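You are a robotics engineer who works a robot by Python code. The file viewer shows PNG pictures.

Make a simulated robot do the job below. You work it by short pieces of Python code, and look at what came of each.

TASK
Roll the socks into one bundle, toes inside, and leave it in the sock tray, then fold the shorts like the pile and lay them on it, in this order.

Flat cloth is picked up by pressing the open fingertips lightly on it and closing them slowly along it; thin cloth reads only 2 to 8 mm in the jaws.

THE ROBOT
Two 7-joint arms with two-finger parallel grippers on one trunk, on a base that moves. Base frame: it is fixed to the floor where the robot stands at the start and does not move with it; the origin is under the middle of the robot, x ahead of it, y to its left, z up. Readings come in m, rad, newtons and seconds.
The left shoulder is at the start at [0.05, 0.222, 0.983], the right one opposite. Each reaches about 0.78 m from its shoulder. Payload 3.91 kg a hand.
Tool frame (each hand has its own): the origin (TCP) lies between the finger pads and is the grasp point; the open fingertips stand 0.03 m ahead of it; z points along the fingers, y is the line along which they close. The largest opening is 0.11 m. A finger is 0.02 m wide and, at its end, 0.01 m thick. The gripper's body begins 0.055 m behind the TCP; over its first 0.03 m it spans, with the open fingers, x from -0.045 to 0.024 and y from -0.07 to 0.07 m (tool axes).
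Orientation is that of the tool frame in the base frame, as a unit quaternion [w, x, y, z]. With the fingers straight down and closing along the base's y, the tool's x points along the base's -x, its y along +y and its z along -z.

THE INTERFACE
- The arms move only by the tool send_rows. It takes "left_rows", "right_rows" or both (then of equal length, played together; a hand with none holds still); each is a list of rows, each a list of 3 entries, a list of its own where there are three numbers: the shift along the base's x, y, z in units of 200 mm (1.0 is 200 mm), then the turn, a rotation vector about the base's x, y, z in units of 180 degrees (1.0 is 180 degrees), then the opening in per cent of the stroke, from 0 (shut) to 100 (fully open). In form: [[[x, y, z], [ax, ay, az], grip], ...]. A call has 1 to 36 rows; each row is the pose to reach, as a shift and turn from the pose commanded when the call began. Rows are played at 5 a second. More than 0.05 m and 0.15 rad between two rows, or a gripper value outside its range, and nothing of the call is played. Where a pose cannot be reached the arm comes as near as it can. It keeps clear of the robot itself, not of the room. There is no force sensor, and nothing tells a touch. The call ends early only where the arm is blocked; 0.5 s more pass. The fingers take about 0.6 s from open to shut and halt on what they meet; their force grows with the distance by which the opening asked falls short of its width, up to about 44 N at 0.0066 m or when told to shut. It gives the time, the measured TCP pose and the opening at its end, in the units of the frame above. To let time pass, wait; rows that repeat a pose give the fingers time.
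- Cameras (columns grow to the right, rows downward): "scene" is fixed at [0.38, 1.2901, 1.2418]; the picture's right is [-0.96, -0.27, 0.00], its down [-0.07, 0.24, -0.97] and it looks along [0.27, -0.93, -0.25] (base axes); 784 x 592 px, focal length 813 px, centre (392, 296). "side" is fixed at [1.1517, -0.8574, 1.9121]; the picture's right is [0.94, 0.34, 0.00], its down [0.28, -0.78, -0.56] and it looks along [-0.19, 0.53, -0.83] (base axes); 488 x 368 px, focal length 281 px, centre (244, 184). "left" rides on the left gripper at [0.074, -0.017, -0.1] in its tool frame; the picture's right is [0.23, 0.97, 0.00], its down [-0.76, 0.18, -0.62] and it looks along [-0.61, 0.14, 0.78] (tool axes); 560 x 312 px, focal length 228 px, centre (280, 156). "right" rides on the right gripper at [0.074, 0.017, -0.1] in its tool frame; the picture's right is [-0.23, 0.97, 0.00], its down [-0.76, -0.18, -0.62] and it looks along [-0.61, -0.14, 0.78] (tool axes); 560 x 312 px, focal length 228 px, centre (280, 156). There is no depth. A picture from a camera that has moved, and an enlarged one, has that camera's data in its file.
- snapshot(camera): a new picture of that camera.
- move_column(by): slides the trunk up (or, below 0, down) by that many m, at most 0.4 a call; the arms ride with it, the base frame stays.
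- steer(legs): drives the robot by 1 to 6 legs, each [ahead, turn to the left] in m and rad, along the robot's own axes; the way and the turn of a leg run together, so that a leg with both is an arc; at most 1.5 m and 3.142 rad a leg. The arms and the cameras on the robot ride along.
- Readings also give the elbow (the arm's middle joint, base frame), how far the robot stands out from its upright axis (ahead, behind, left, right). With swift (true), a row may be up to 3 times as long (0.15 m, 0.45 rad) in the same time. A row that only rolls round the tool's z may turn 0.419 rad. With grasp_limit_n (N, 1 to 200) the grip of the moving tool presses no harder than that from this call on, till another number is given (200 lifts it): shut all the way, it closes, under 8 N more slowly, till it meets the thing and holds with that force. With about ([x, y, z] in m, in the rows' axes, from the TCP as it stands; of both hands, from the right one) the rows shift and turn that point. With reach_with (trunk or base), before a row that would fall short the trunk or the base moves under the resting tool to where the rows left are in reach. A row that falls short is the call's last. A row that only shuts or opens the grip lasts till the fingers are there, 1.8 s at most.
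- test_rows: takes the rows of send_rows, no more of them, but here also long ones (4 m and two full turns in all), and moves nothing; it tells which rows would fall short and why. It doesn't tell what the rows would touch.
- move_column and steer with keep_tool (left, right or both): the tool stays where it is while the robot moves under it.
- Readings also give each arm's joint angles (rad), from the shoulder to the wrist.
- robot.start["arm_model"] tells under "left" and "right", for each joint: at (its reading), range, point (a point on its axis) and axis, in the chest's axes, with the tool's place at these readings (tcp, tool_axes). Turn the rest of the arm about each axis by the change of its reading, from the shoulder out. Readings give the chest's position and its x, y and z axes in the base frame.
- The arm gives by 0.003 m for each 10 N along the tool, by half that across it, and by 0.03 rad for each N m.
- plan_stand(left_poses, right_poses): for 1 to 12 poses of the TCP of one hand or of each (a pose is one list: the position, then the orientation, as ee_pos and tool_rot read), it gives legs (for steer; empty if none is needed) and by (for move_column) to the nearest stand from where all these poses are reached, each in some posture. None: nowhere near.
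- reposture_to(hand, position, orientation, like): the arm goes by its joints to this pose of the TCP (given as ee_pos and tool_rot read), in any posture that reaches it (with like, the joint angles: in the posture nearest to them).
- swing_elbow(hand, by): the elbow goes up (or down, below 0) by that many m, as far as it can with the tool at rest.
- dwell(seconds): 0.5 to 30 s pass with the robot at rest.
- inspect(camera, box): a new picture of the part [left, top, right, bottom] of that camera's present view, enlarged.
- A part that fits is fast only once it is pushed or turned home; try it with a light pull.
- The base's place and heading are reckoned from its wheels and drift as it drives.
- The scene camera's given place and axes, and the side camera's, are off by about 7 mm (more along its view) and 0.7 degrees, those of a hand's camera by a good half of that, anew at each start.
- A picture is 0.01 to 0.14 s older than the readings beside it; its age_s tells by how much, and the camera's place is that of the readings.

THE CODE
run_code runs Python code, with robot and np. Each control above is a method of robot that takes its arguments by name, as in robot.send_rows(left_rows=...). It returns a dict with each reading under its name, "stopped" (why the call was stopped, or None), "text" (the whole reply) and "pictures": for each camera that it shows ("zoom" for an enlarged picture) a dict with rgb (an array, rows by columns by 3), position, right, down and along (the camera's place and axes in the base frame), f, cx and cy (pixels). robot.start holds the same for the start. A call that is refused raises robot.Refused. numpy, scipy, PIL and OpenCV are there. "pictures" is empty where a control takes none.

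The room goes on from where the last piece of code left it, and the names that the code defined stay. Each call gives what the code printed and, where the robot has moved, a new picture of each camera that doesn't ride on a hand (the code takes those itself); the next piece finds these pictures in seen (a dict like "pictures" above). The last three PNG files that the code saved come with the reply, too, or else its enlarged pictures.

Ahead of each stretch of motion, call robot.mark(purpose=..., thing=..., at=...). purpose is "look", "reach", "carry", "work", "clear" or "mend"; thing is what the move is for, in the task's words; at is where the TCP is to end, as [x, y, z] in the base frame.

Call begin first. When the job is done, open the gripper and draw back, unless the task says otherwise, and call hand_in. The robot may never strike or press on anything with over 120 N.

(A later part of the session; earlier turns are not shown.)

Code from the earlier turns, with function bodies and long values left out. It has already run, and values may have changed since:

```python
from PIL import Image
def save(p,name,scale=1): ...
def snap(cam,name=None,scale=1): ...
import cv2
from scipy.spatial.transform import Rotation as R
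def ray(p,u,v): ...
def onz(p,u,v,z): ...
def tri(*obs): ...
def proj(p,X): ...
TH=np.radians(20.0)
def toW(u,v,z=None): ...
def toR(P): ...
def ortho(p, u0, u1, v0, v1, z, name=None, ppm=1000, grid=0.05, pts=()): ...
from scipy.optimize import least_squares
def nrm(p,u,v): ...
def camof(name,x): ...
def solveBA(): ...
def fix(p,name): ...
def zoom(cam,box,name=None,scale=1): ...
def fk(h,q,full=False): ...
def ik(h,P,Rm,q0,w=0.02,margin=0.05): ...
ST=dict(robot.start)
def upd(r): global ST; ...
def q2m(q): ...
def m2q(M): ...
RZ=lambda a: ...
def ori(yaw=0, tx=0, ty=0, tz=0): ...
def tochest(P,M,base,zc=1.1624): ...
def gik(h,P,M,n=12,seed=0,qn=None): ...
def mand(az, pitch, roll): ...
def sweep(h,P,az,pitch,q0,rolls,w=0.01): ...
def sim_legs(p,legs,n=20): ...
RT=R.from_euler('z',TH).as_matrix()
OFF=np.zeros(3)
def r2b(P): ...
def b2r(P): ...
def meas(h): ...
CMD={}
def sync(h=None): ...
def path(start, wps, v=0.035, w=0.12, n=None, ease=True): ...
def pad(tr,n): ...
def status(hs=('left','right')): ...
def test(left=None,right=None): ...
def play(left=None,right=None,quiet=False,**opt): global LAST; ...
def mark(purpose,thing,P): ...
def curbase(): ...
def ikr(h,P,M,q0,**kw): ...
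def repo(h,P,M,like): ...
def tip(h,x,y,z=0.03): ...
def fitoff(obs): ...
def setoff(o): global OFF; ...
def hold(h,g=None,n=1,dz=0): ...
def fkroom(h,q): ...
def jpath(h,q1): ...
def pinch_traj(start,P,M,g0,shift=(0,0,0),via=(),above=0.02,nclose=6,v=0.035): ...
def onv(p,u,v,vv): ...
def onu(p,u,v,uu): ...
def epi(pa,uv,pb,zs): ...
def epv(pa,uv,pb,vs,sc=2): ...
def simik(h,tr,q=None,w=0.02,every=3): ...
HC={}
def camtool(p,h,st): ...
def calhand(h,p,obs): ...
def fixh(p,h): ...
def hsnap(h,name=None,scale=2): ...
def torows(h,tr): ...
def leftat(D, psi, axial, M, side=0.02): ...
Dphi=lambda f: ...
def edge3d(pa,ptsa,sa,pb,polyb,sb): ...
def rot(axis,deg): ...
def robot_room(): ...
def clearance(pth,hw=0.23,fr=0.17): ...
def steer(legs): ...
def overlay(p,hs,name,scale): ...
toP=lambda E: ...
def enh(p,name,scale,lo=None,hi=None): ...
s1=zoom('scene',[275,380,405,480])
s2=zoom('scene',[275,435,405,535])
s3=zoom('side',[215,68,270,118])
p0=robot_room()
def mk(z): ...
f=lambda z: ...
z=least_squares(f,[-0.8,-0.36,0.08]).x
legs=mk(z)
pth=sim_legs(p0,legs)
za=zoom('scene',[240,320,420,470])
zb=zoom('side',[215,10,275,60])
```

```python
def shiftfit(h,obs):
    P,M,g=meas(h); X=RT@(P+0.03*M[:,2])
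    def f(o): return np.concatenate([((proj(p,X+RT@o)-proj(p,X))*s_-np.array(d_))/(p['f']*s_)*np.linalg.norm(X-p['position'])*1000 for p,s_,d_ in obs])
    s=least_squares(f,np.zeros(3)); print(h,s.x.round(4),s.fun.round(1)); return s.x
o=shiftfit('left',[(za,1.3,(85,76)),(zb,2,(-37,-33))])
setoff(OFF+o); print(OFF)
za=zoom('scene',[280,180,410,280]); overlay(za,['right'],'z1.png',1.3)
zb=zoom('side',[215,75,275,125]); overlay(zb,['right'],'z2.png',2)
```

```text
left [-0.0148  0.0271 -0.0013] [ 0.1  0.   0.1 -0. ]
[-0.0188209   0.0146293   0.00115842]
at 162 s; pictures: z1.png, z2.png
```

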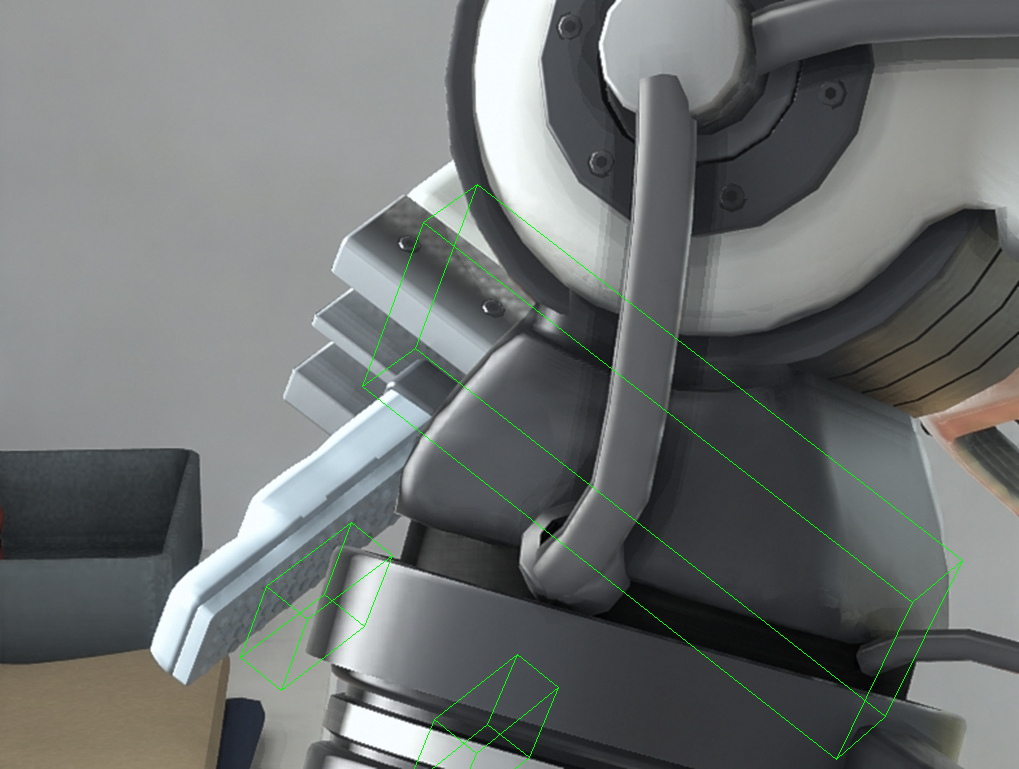

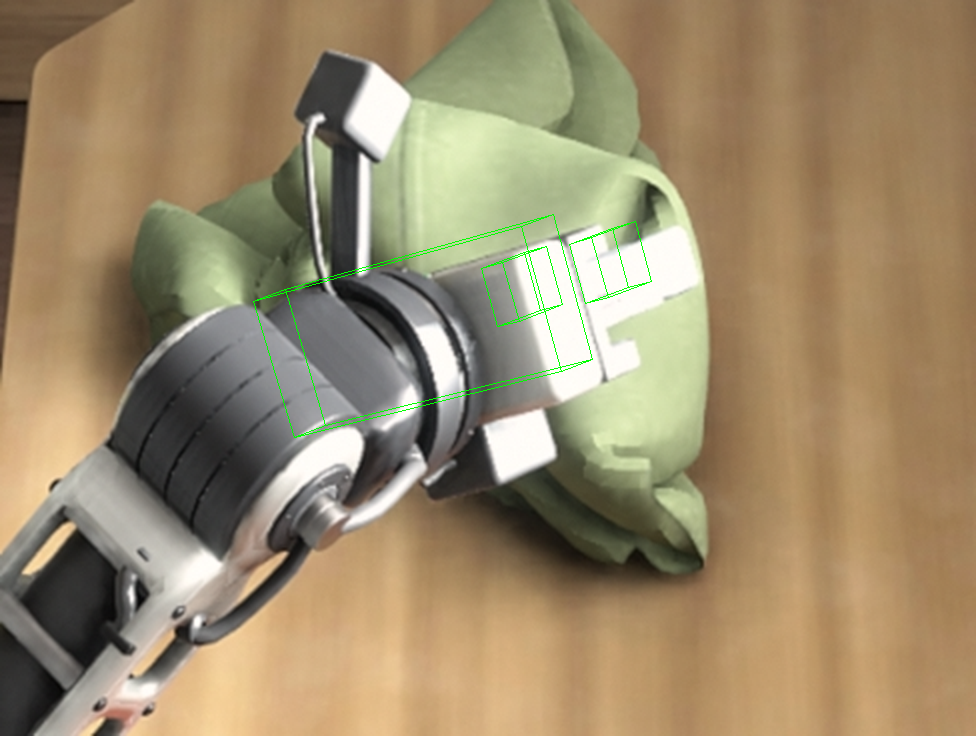

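```python
oR=shiftfit('right',[(za,1.3,(-92,-4)),(zb,2,(46,5))])
def tipc(h):
    P,M,g=meas(h); return P+0.03*M[:,2]
truth={'left':tipc('left'),'right':tipc('right')+oR}
odo={h:np.array(ST[h+'_ee_pos'])+0.03*q2m(ST[h+'_tool_rot'])[:,2] for h in truth}
def fitframe(pairs_):
    f=lambda x:np.concatenate([RZ(np.degrees(x[0]))@t+x[1:]-o for t,o in pairs_])
    s=least_squares(f,[TH,0,0,0]); print('frame',np.degrees(s.x[0]).round(2),s.x[1:].round(4),(s.fun*1000).round(1)); return s.x
def r2b(P): return RO@np.asarray(P,float)+TO
def b2r(P): return RO.T@(np.asarray(P,float)-TO)
def meas(h): return b2r(ST[h+'_ee_pos']),RO.T@q2m(ST[h+'_tool_rot']),ST[h+'_gripper_width']
def setframe(x):
    global RO,TO,THO
    THO=x[0]; RO=RZ(np.degrees(x[0])); TO=np.array(x[1:]); sync()
def torows(h,tr):
    P0,M0,_=CMD[h]; out=[]; prev=np.zeros(3)
    for P,M,g in tr:
        dp=RO@(np.asarray(P)-P0)/0.2; rv=RO@R.from_matrix(M@M0.T).as_rotvec()/np.pi
        n_=np.linalg.norm(rv)
        if np.linalg.norm(prev)>0.6:
            a=rv/n_ if n_>1e-6 else prev/np.linalg.norm(prev)
            rv=min((rv+2*k_*a for k_ in range(-2,3)),key=lambda c:np.linalg.norm(c-prev))
        prev=rv
        out.append([[float(a) for a in dp],[float(a) for a in rv],float(np.clip(g/0.11*100,0,100))])
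    return out
def curbase():
    c=b2r(ST['chest position']); ax_=np.array(ST['chest axes']); return (c[0],c[1],np.degrees(np.arctan2(ax_[0][1],ax_[0][0])-THO)),c[2]
def robot_room():
    x,y,t=ST['robot x, y, heading']; p=b2r([x,y,0]); return np.array([p[0],p[1],t-THO])
def repo(h,P,M,like):
    r=upd(robot.reposture_to(hand=h,position=[float(a) for a in r2b(P)],orientation=m2q(RO@M),like=[float(a) for a in like]))
    CMD[h]=(np.array(P,float),M,CMD[h][2])
    if r['stopped']: print('STOPPED',r['text']); sync(h)
    status((h,))
def fixh(p,h):
    M=q2m(ST[h+'_tool_rot']); x=HC[h]; Rm=M@R.from_rotvec(x[3:]).as_matrix()@M.T; q=dict(p)
    q['position']=RT@b2r(np.array(p['position'])+M@x[:3])
    for a in ('right','down','along'): q[a]=RT@RO.T@Rm@np.array(p[a])
    return q
setframe(fitframe([(truth[h],odo[h]) for h in truth])); status(); print(robot_room())
pl=hsnap('left')
for n,a,b in [('T junction',(820,265),None),('edge right end',(895,657),(162,337))]:
    if b: print(n,toR(tri((s1,a[0]/1.3,a[1]/1.3),(pl,b[0]/2,b[1]/2))[0]).round(3))
print('T',toR(tri((s1,820/1.3,265/1.3),(pl,80/2,447/2))[0]).round(3))
for vv in (0.22,0.25,0.28,0.31,0.34):
    X=onv(s2,150/1.3,392/1.3,vv); X2=onv(s1,78/1.3,565/1.3,vv); print(X.round(3),(2.2*proj(s3,RT@X)).round(),X2.round(3),(2.2*proj(s3,RT@X2)).round())
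```

```text
right [ 0.0162 -0.0032  0.0003] [ 0.5  0.   0.5 -0. ]
frame 18.13 [-0.0011  0.0147 -0.0013] [-0.5  1.5 -0.2  0.5 -1.5  0.2]
left P [0.8194 0.4631 0.9788] err [0. 0. 0.] ang 0.0 grip 0.0598 q [ 1.53  1.4  -1.54  1.77  1.27 -1.35 -0.6 ]
right P [ 0.8216 -0.0482  0.9979] err [0. 0. 0.] ang 0.0 grip 0.0301 q [ 0.18  0.25 -0.26  2.21  0.81 -1.1   2.19]
t 161.8 chest [ 0.379 -0.006  1.165]
[ 0.378572   -0.00667563  0.02651016]
edge right end [0.758 0.281 0.844]
T [0.758 0.223 0.876]
[0.862 0.22  0.789] [769. 422.] [0.871 0.22  0.831] [797. 330.]
[0.86  0.25  0.805] [763. 336.] [0.869 0.25  0.845] [790. 246.]
[0.858 0.28  0.821] [756. 251.] [0.866 0.28  0.859] [782. 163.]
[0.855 0.31  0.836] [750. 167.] [0.864 0.31  0.874] [775.  80.]
[0.853 0.34  0.852] [744.  82.] [0.861 0.34  0.888] [767.  -2.]
at 162 s; pictures: none, as the robot has not moved
```

```python
Ph=np.array([0.905,0.235,0.935]); Mh=ori(-115,0,8)
tr=path(CMD['left'],[(Ph,Mh,0.08)])
r=test(left=tr)
if 'every row' in r['text']:
    mark('reach','shorts waistband',(0.86,0.24,0.85))
    play(left=tr)
    pl=hsnap('left','l.png')
    zl2=fixh(zoom('left',[100,20,380,177]),'left'); enh(zl2,'z1.png',2)
```

```text
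every row is in reach
left P [0.9034 0.2353 0.9351] err [-1.6  0.3  0.1] ang 0.2 grip 0.0804 q [ 1.49  0.66 -1.58  1.42  1.38 -1.54 -1.27]
t 164.7 chest [ 0.38  -0.008  1.167]
at 165 s; pictures: scene, side, l.png, z1.png
```

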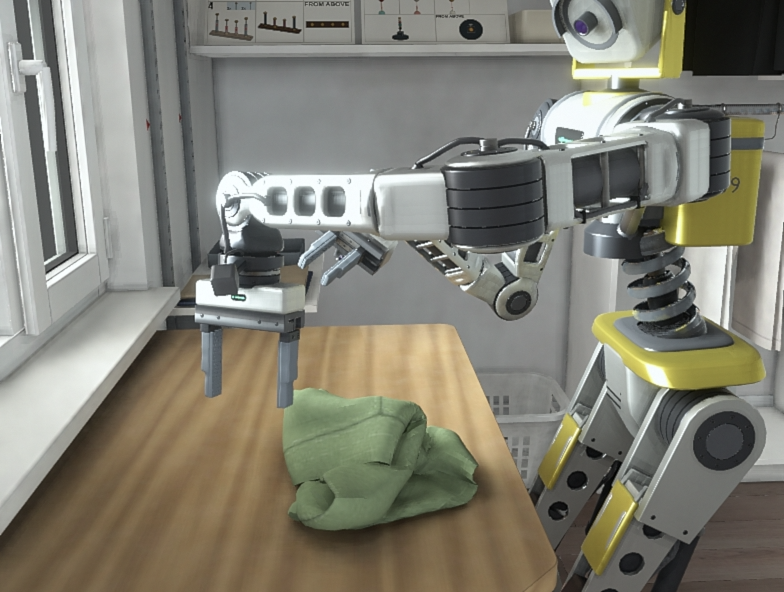

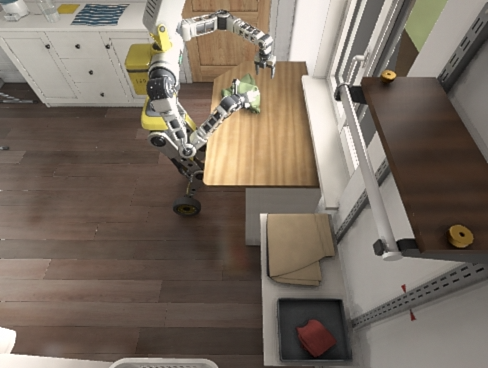

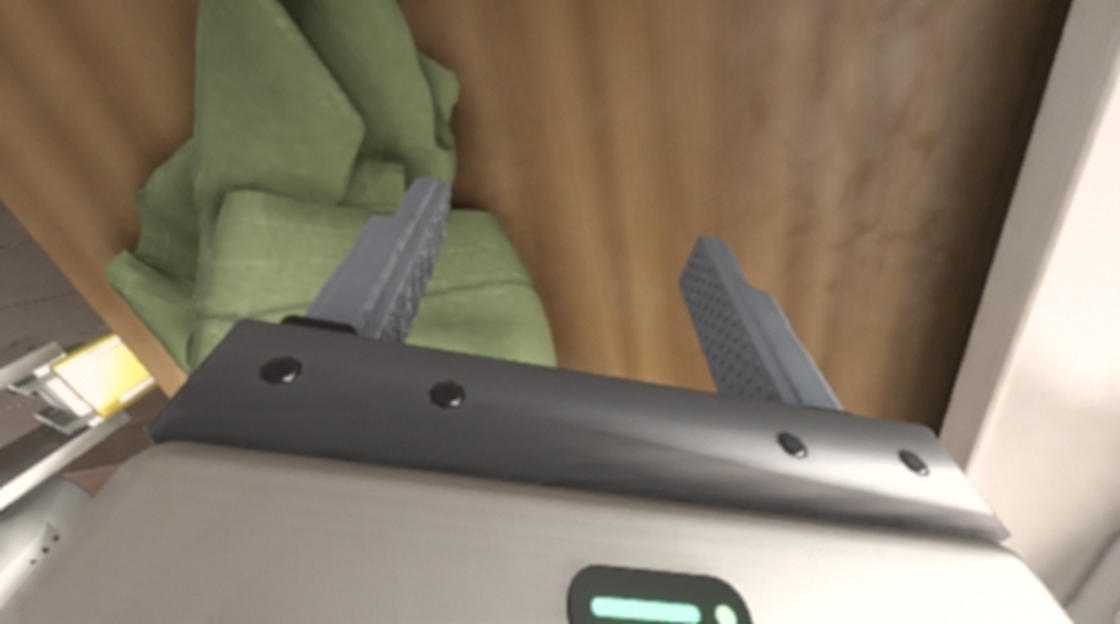

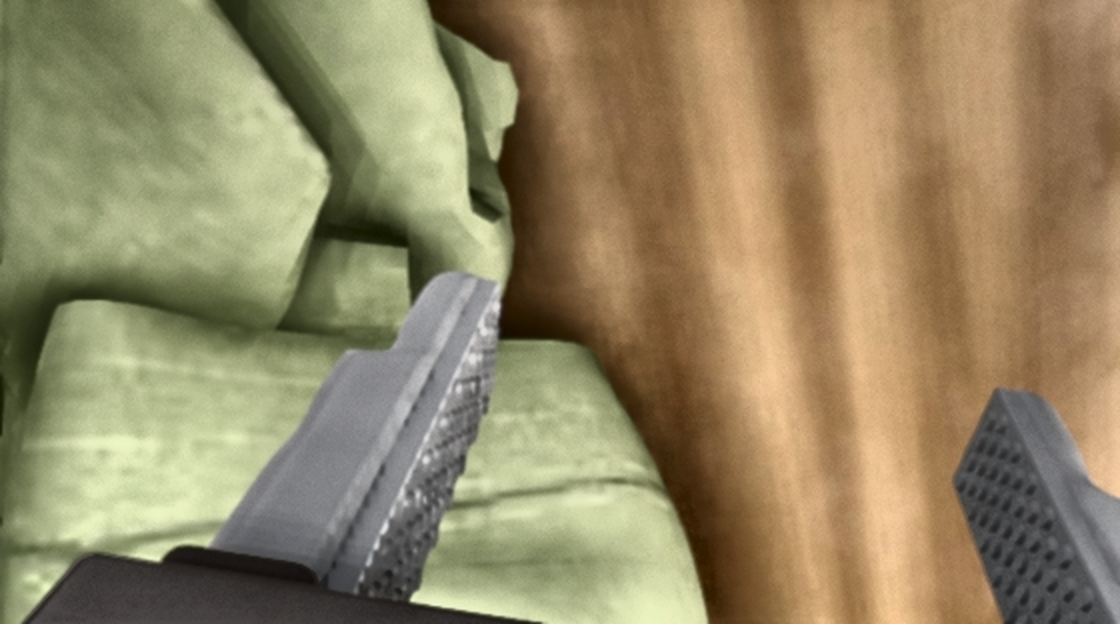

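```python
for n,(pa,a,sa),(pb,b,sb) in [('edge far end',(s2,(150,392),1.3),(zl2,(590,345),2)),('seam far end',(s1,(78,565),1.3),(zl2,(665,487),2)),('edge near end',(s2,(893,232),1.3),(zl2,(62,303),2)),('sq corner',(s2,(356,365),1.3),(zl2,(408,248),2)),('lobe tip',(s2,(372,318),1.3),(zl2,(328,175),2))]:
    X,e=tri((pa,a[0]/sa,a[1]/sa),(pb,b[0]/sb,b[1]/sb)); print(n,toR(X).round(3),e)
zl3=fixh(zoom('left',[150,60,245,115]),'left'); enh(zl3,'z1.png',2)
zs=zoom('scene',[275,440,345,510]); enh(zs,'z2.png',1.2)
```

```text
edge far end [0.862 0.217 0.788] [0.0002, 0.0002]
seam far end [0.874 0.178 0.811] [0.0002, 0.0002]
edge near end [0.753 0.267 0.834] [0.0019, 0.0019]
sq corner [0.829 0.258 0.812] [0.0001, 0.0001]
lobe tip [0.826 0.28  0.831] [0.0005, 0.0005]
at 165 s; pictures: z1.png, z2.png
```

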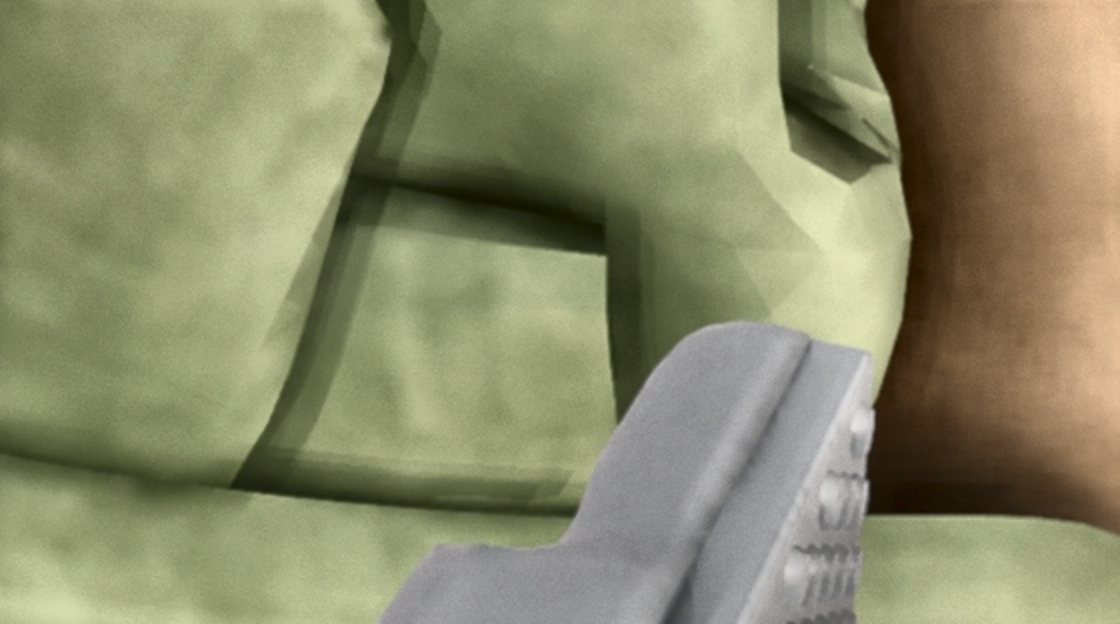

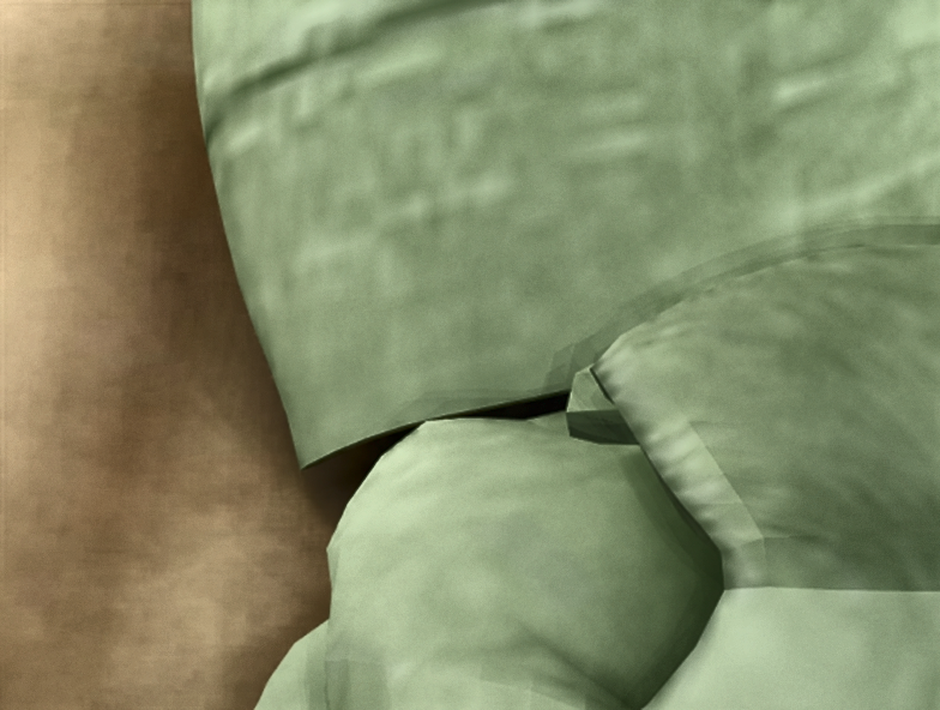

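```python
P=np.array([0.866,0.196,0.822]); M=ori(-115,0,0)
mark('reach','shorts waistband',P)
tr=path(CMD['left'],[(P+[0.012,0,0.065],M,0.065),(P+[0.004,0,0.02],M,0.06),(P,M,0.056)],v=0.025)+[(P,M,g) for g in (0.044,0.032,0.02,0.008,0.0)]
play(left=tr)
pl=hsnap('left','l.png')
za=zoom('scene',[230,360,430,540],'z1.png',1.3)
```

```text
left P [0.8661 0.1964 0.8225] err [0.1 0.4 0.5] ang 0.2 grip 0.0027 q [ 1.29  0.63 -1.65  1.44  1.38 -1.3  -1.2 ]
t 169.6 chest [ 0.38  -0.007  1.165]
at 170 s; pictures: scene, side, l.png, z1.png
```

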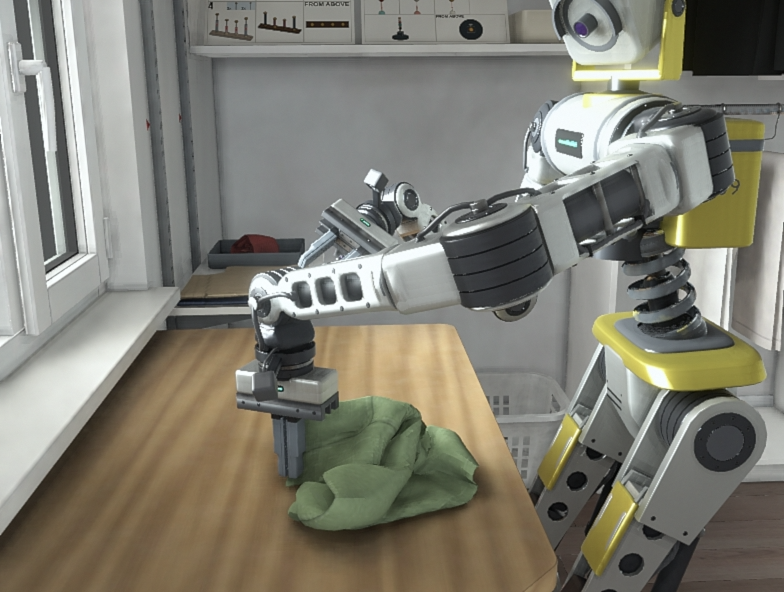

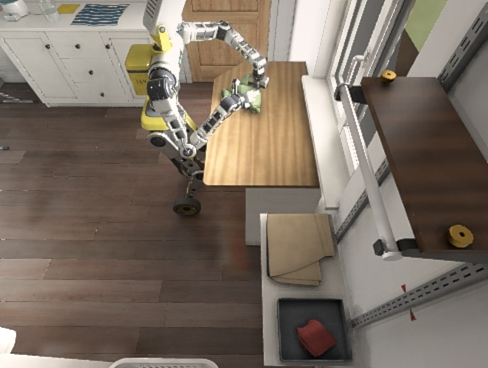

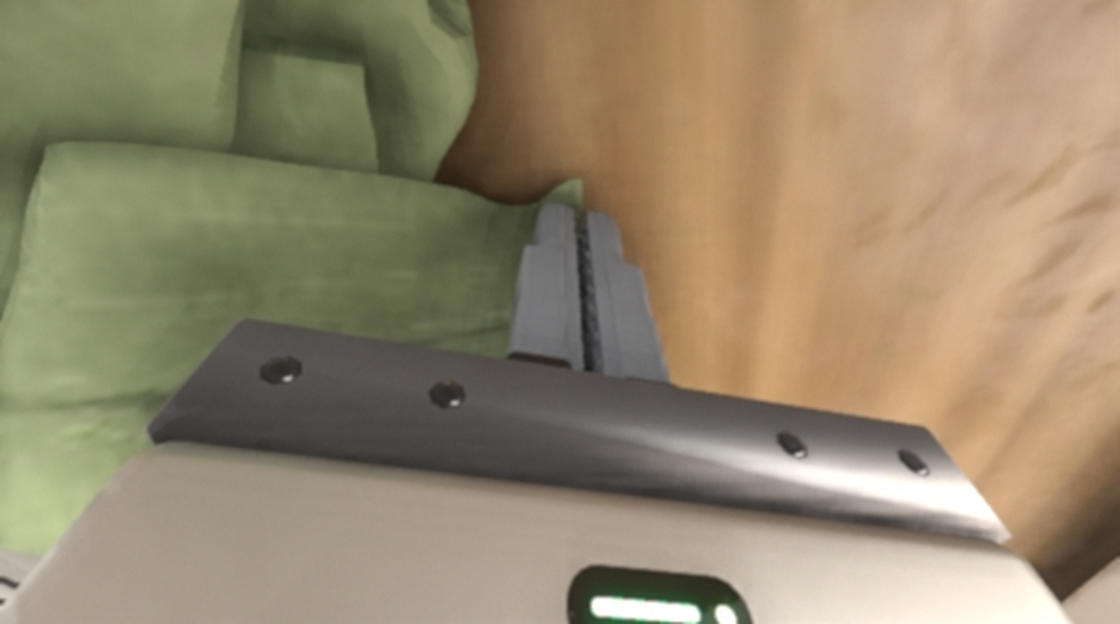

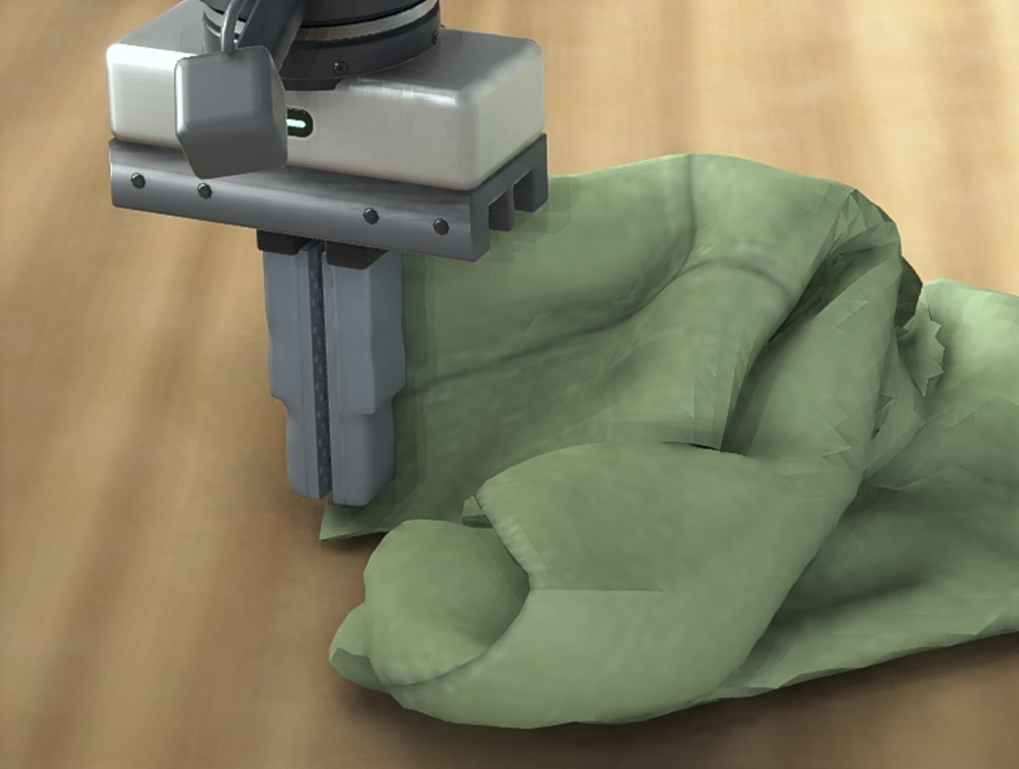

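```python
P1=np.array([0.86,0.17,0.95])
mark('work','shorts: lift and shake out',(0.86,0.02,1.36))
tL=path(CMD['left'],[((0.866,0.19,0.87),None,None),(P1,ori(-112,-10,0),None)],n=10)
tR=path(CMD['right'],[((0.74,-0.26,1.03),mand(45,22,-80),0.08)],n=10)
r=test(left=tL,right=tR)
if 'every row' in r['text']:
    play(left=tL,right=tR)
    pl=hsnap('left','l.png')
    za=zoom('scene',[230,300,500,540],'z1.png',1.3)
```

```text
every row is in reach
left P [0.8604 0.1699 0.9491] err [ 0.4 -0.1 -0.9] ang 0.5 grip 0.0027 q [ 1.49  0.74 -1.55  1.74  1.41 -1.41 -0.98]
right P [ 0.7408 -0.2603  1.0309] err [ 0.8 -0.3  0.9] ang 0.2 grip 0.0803 q [-0.37  0.7   0.61  2.41  1.56 -1.1   1.25]
t 172.3 chest [ 0.379 -0.006  1.162]
at 172 s; pictures: scene, side, l.png, z1.png
```

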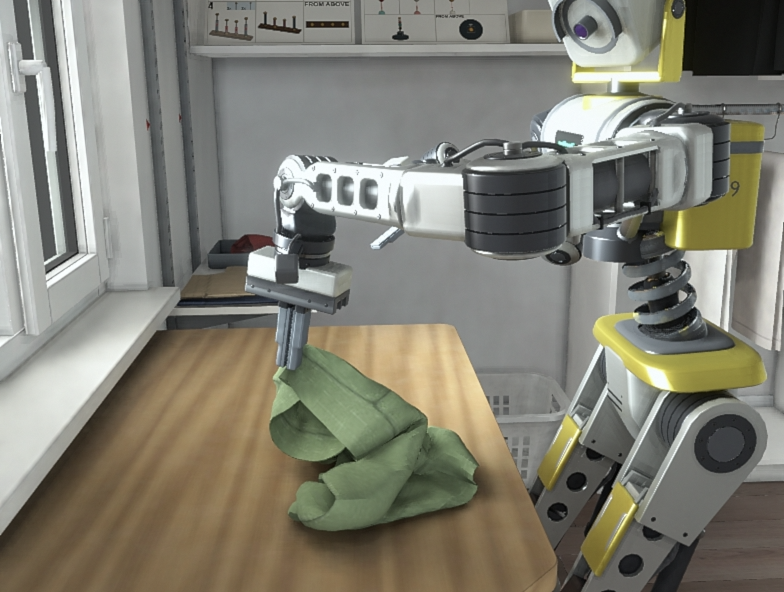

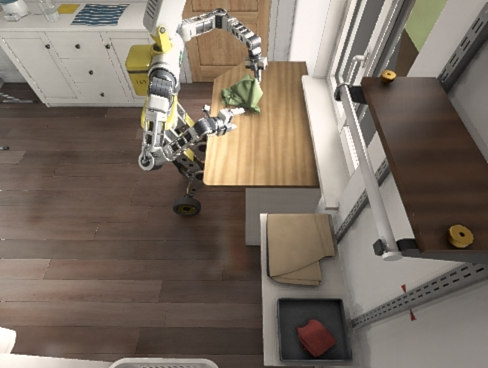

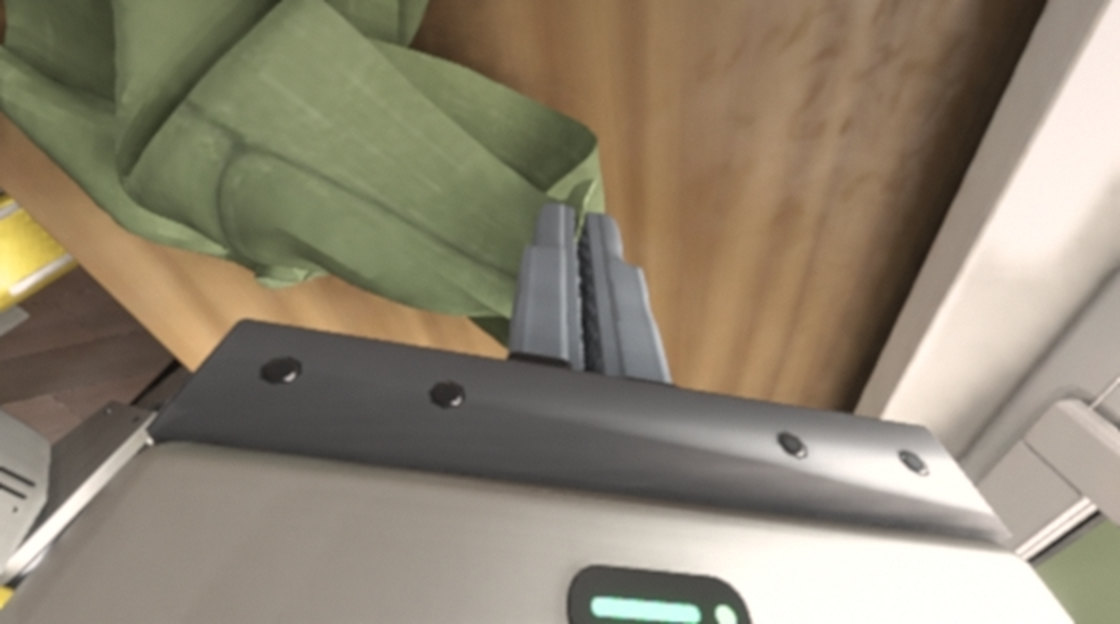

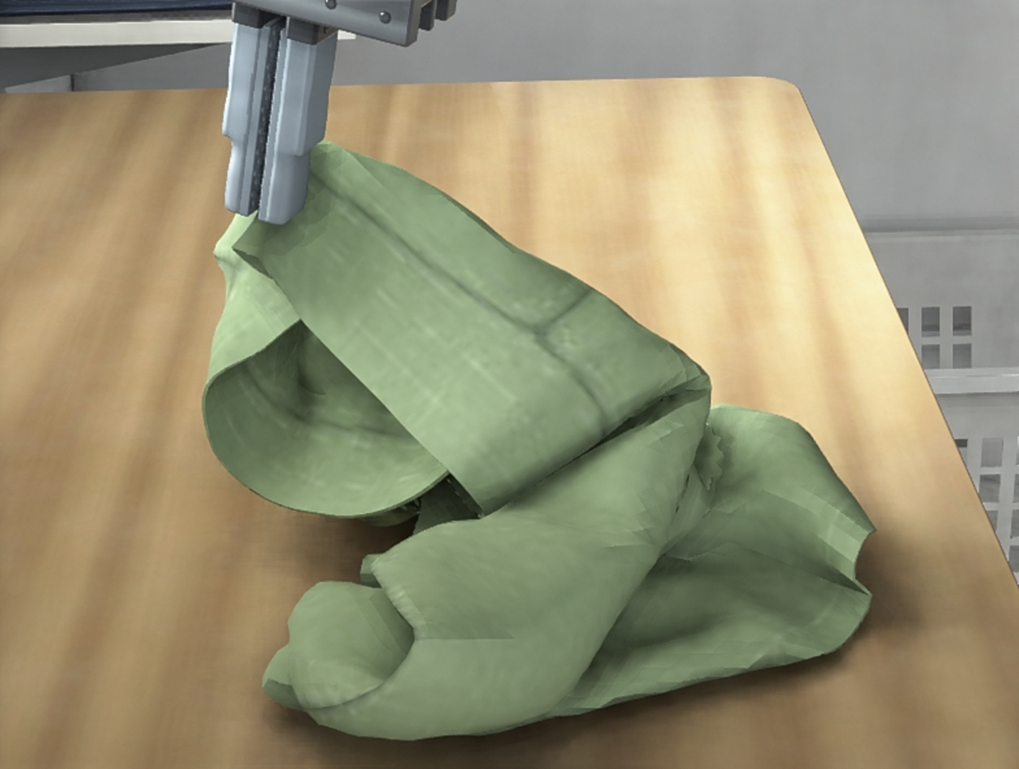

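```python
Pe=np.array([0.88,0.02,1.39])
tL=path(CMD['left'],[((0.85,0.13,1.12),ori(-112,-25,0),None),((0.865,0.06,1.28),ori(-115,-45,0),None),(Pe,ori(-118,-60,0),None)],v=0.04)
r=test(left=tL)
if 'every row' in r['text']:
    mark('work','shorts: lift and shake out',Pe)
    play(left=tL)
    za=zoom('scene',[60,0,560,460],'z1.png',1.3)
    zb=zoom('side',[205,0,325,140],'z2.png',2)
    pr=hsnap('right','r.png')
```

```text
every row is in reach
left P [0.8786 0.02   1.3911] err [-1.4  0.   1.1] ang 0.5 grip 0.0027 q [ 2.09  0.38 -1.13  1.46  1.36 -1.4  -0.91]
t 175.7 chest [ 0.38  -0.008  1.163]
at 176 s; pictures: scene, side, z1.png, z2.png, r.png
```

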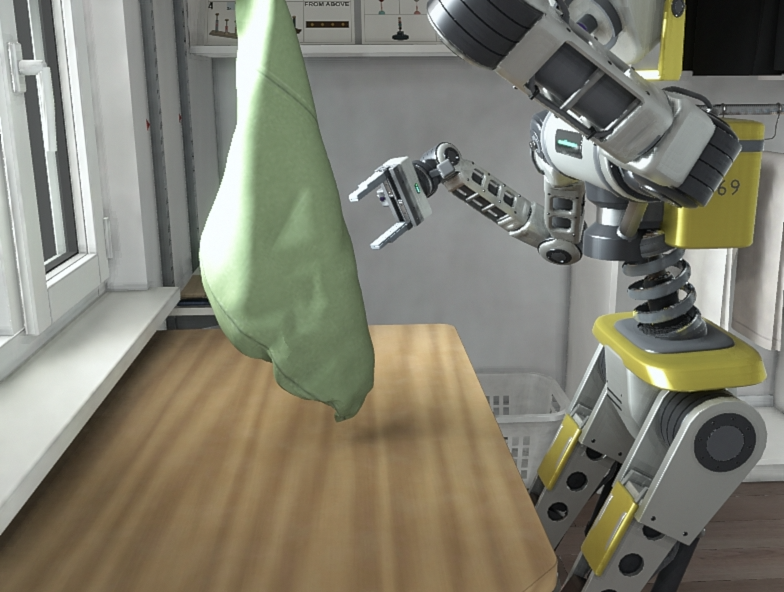

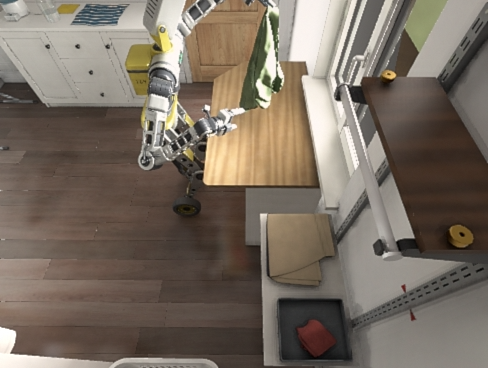

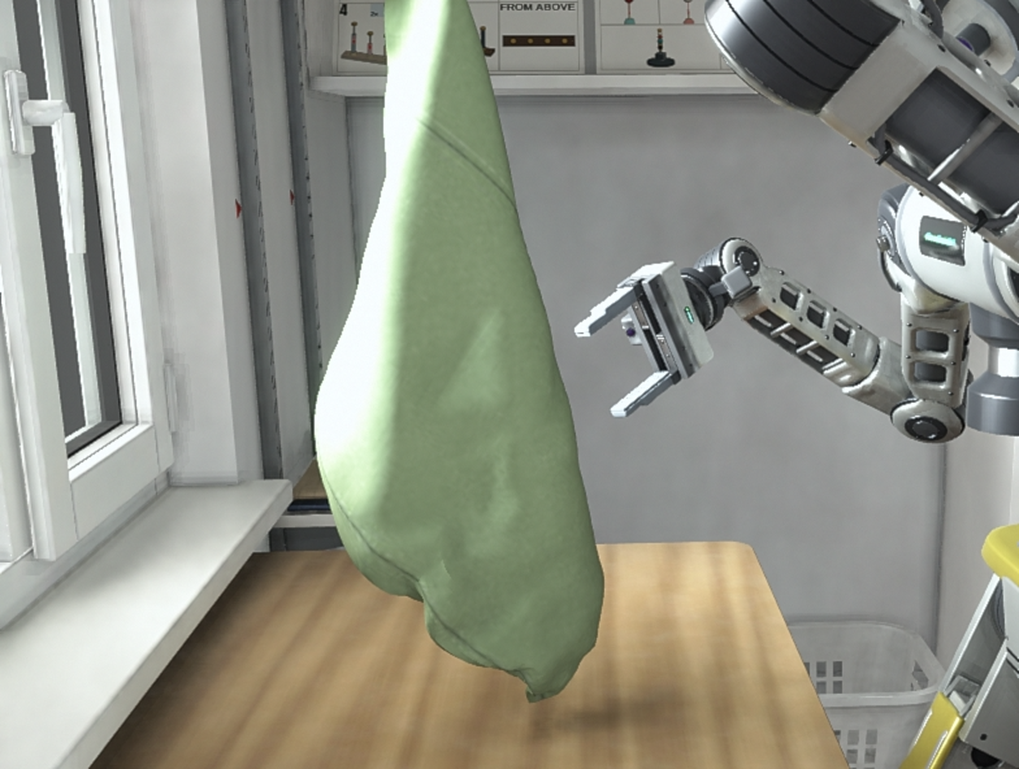

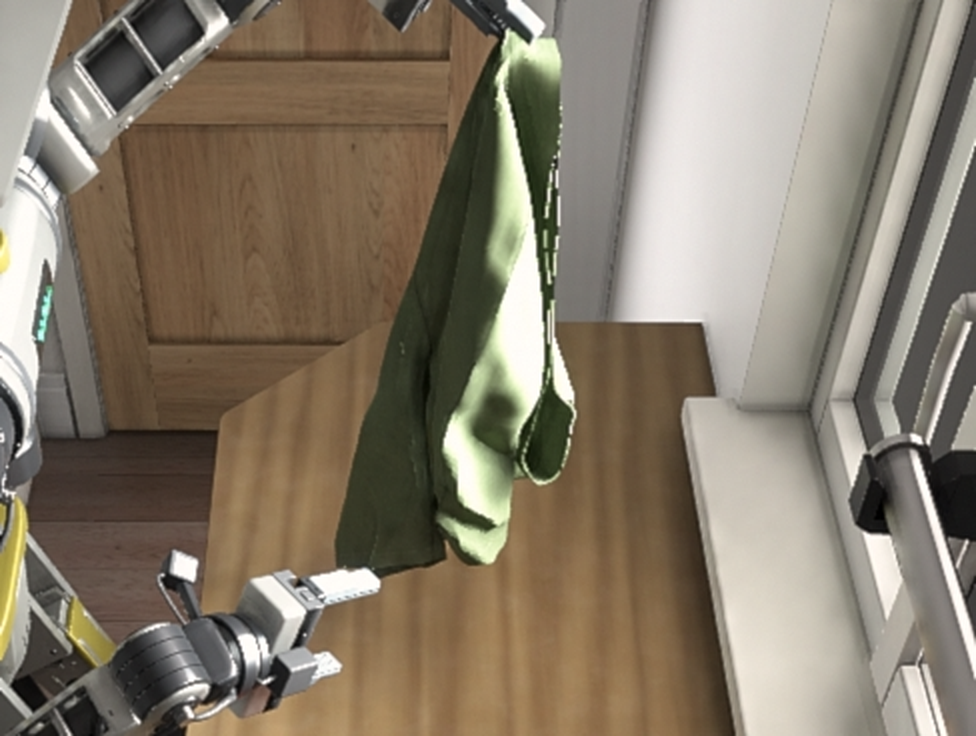

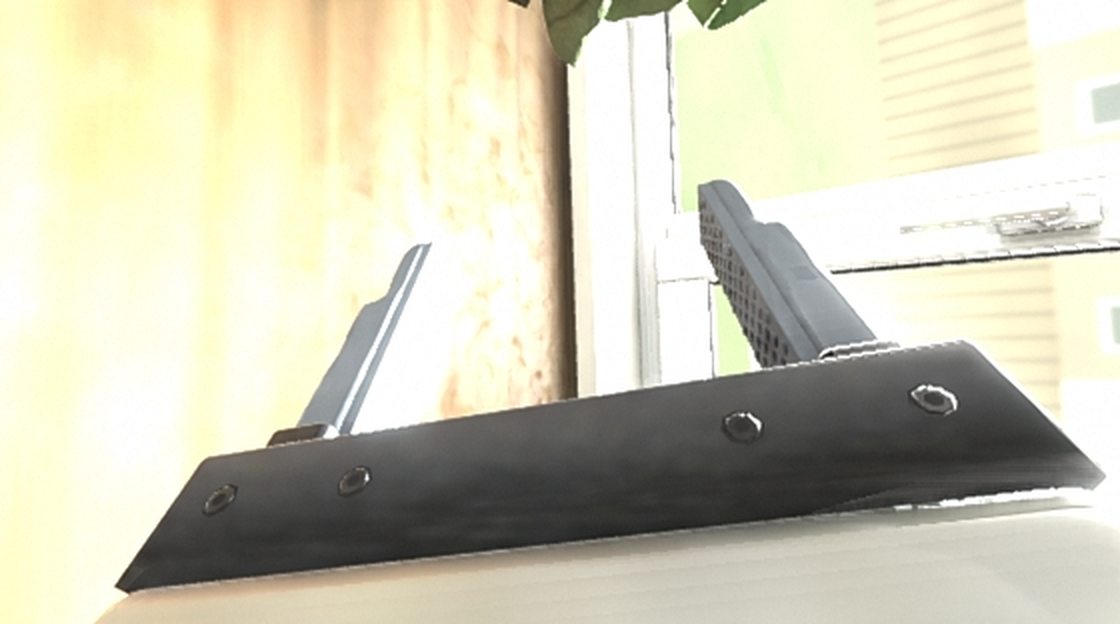

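```python
zb1=zoom('side',[245,0,305,50]); enh(zb1,'z1.png',2.2)
zb2=zoom('side',[240,45,305,115]); enh(zb2,'z2.png',2.2)
pl=hsnap('left','l.png')
```

```text
at 181 s; pictures: z1.png, z2.png, l.png
```

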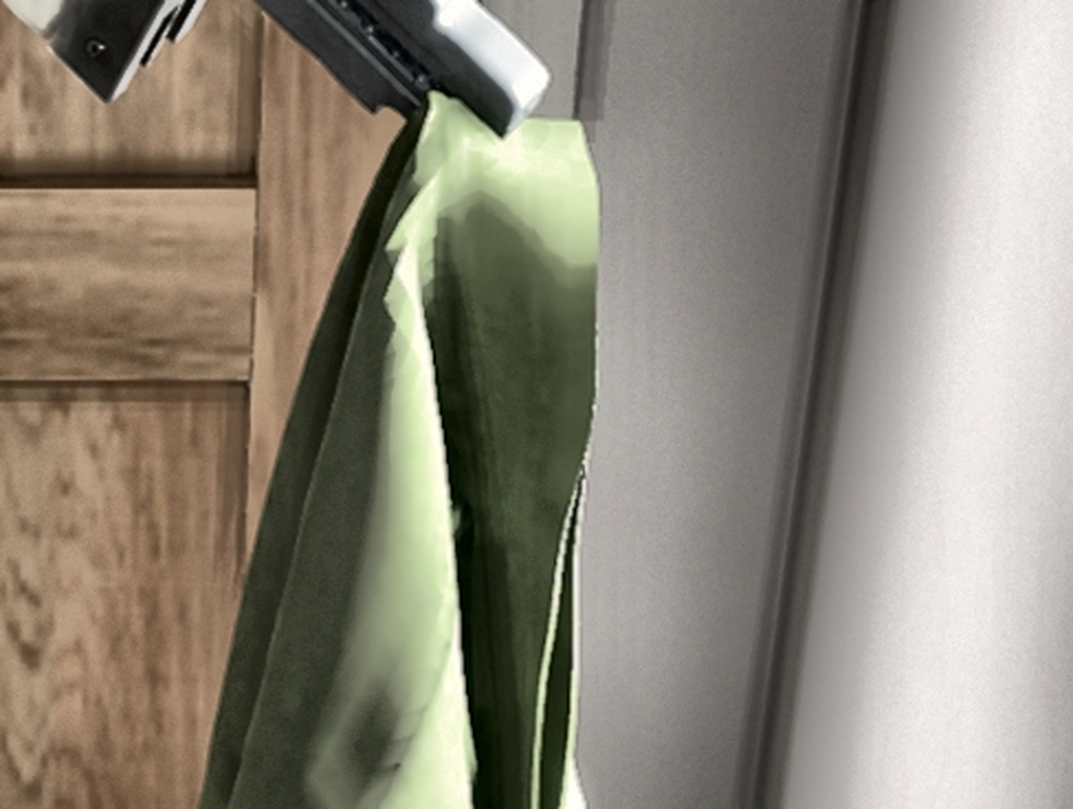

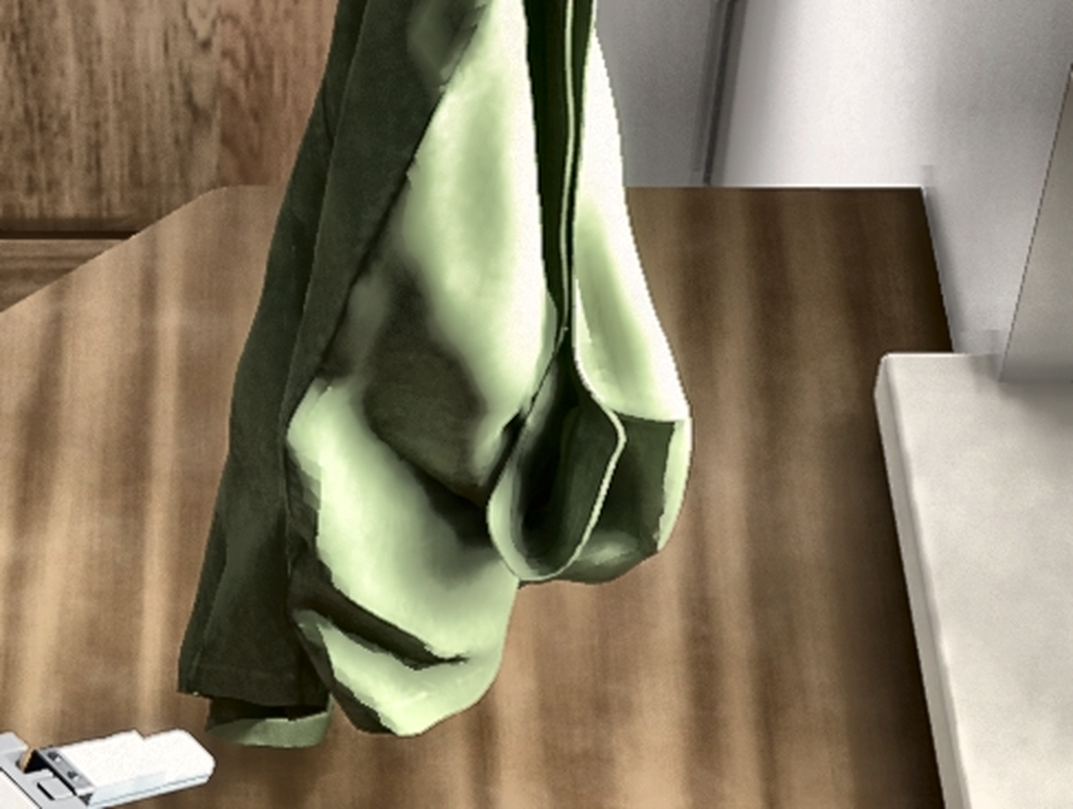

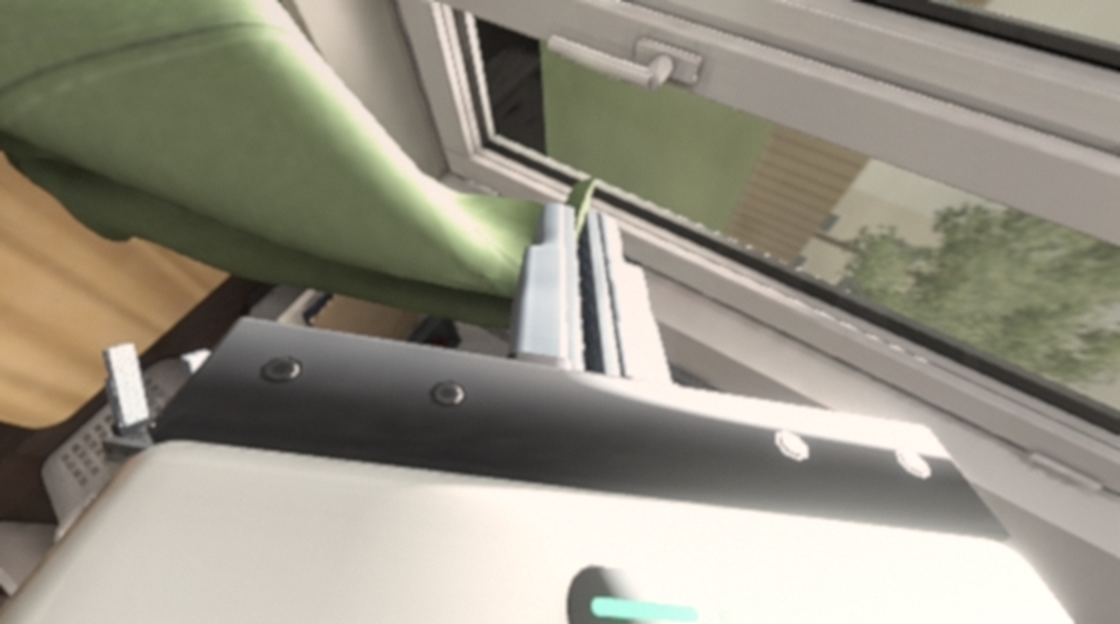

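```python
za1=zoom('scene',[170,0,400,172]); enh(za1,'z1.png',1.3)
za2=zoom('scene',[170,150,400,430]); enh(za2,'z2.png',1.3)
zr1=fixh(zoom('right',[230,0,400,60]),'right'); enh(zr1,'z3.png',2)
```

```text
at 183 s; pictures: z1.png, z2.png, z3.png
```

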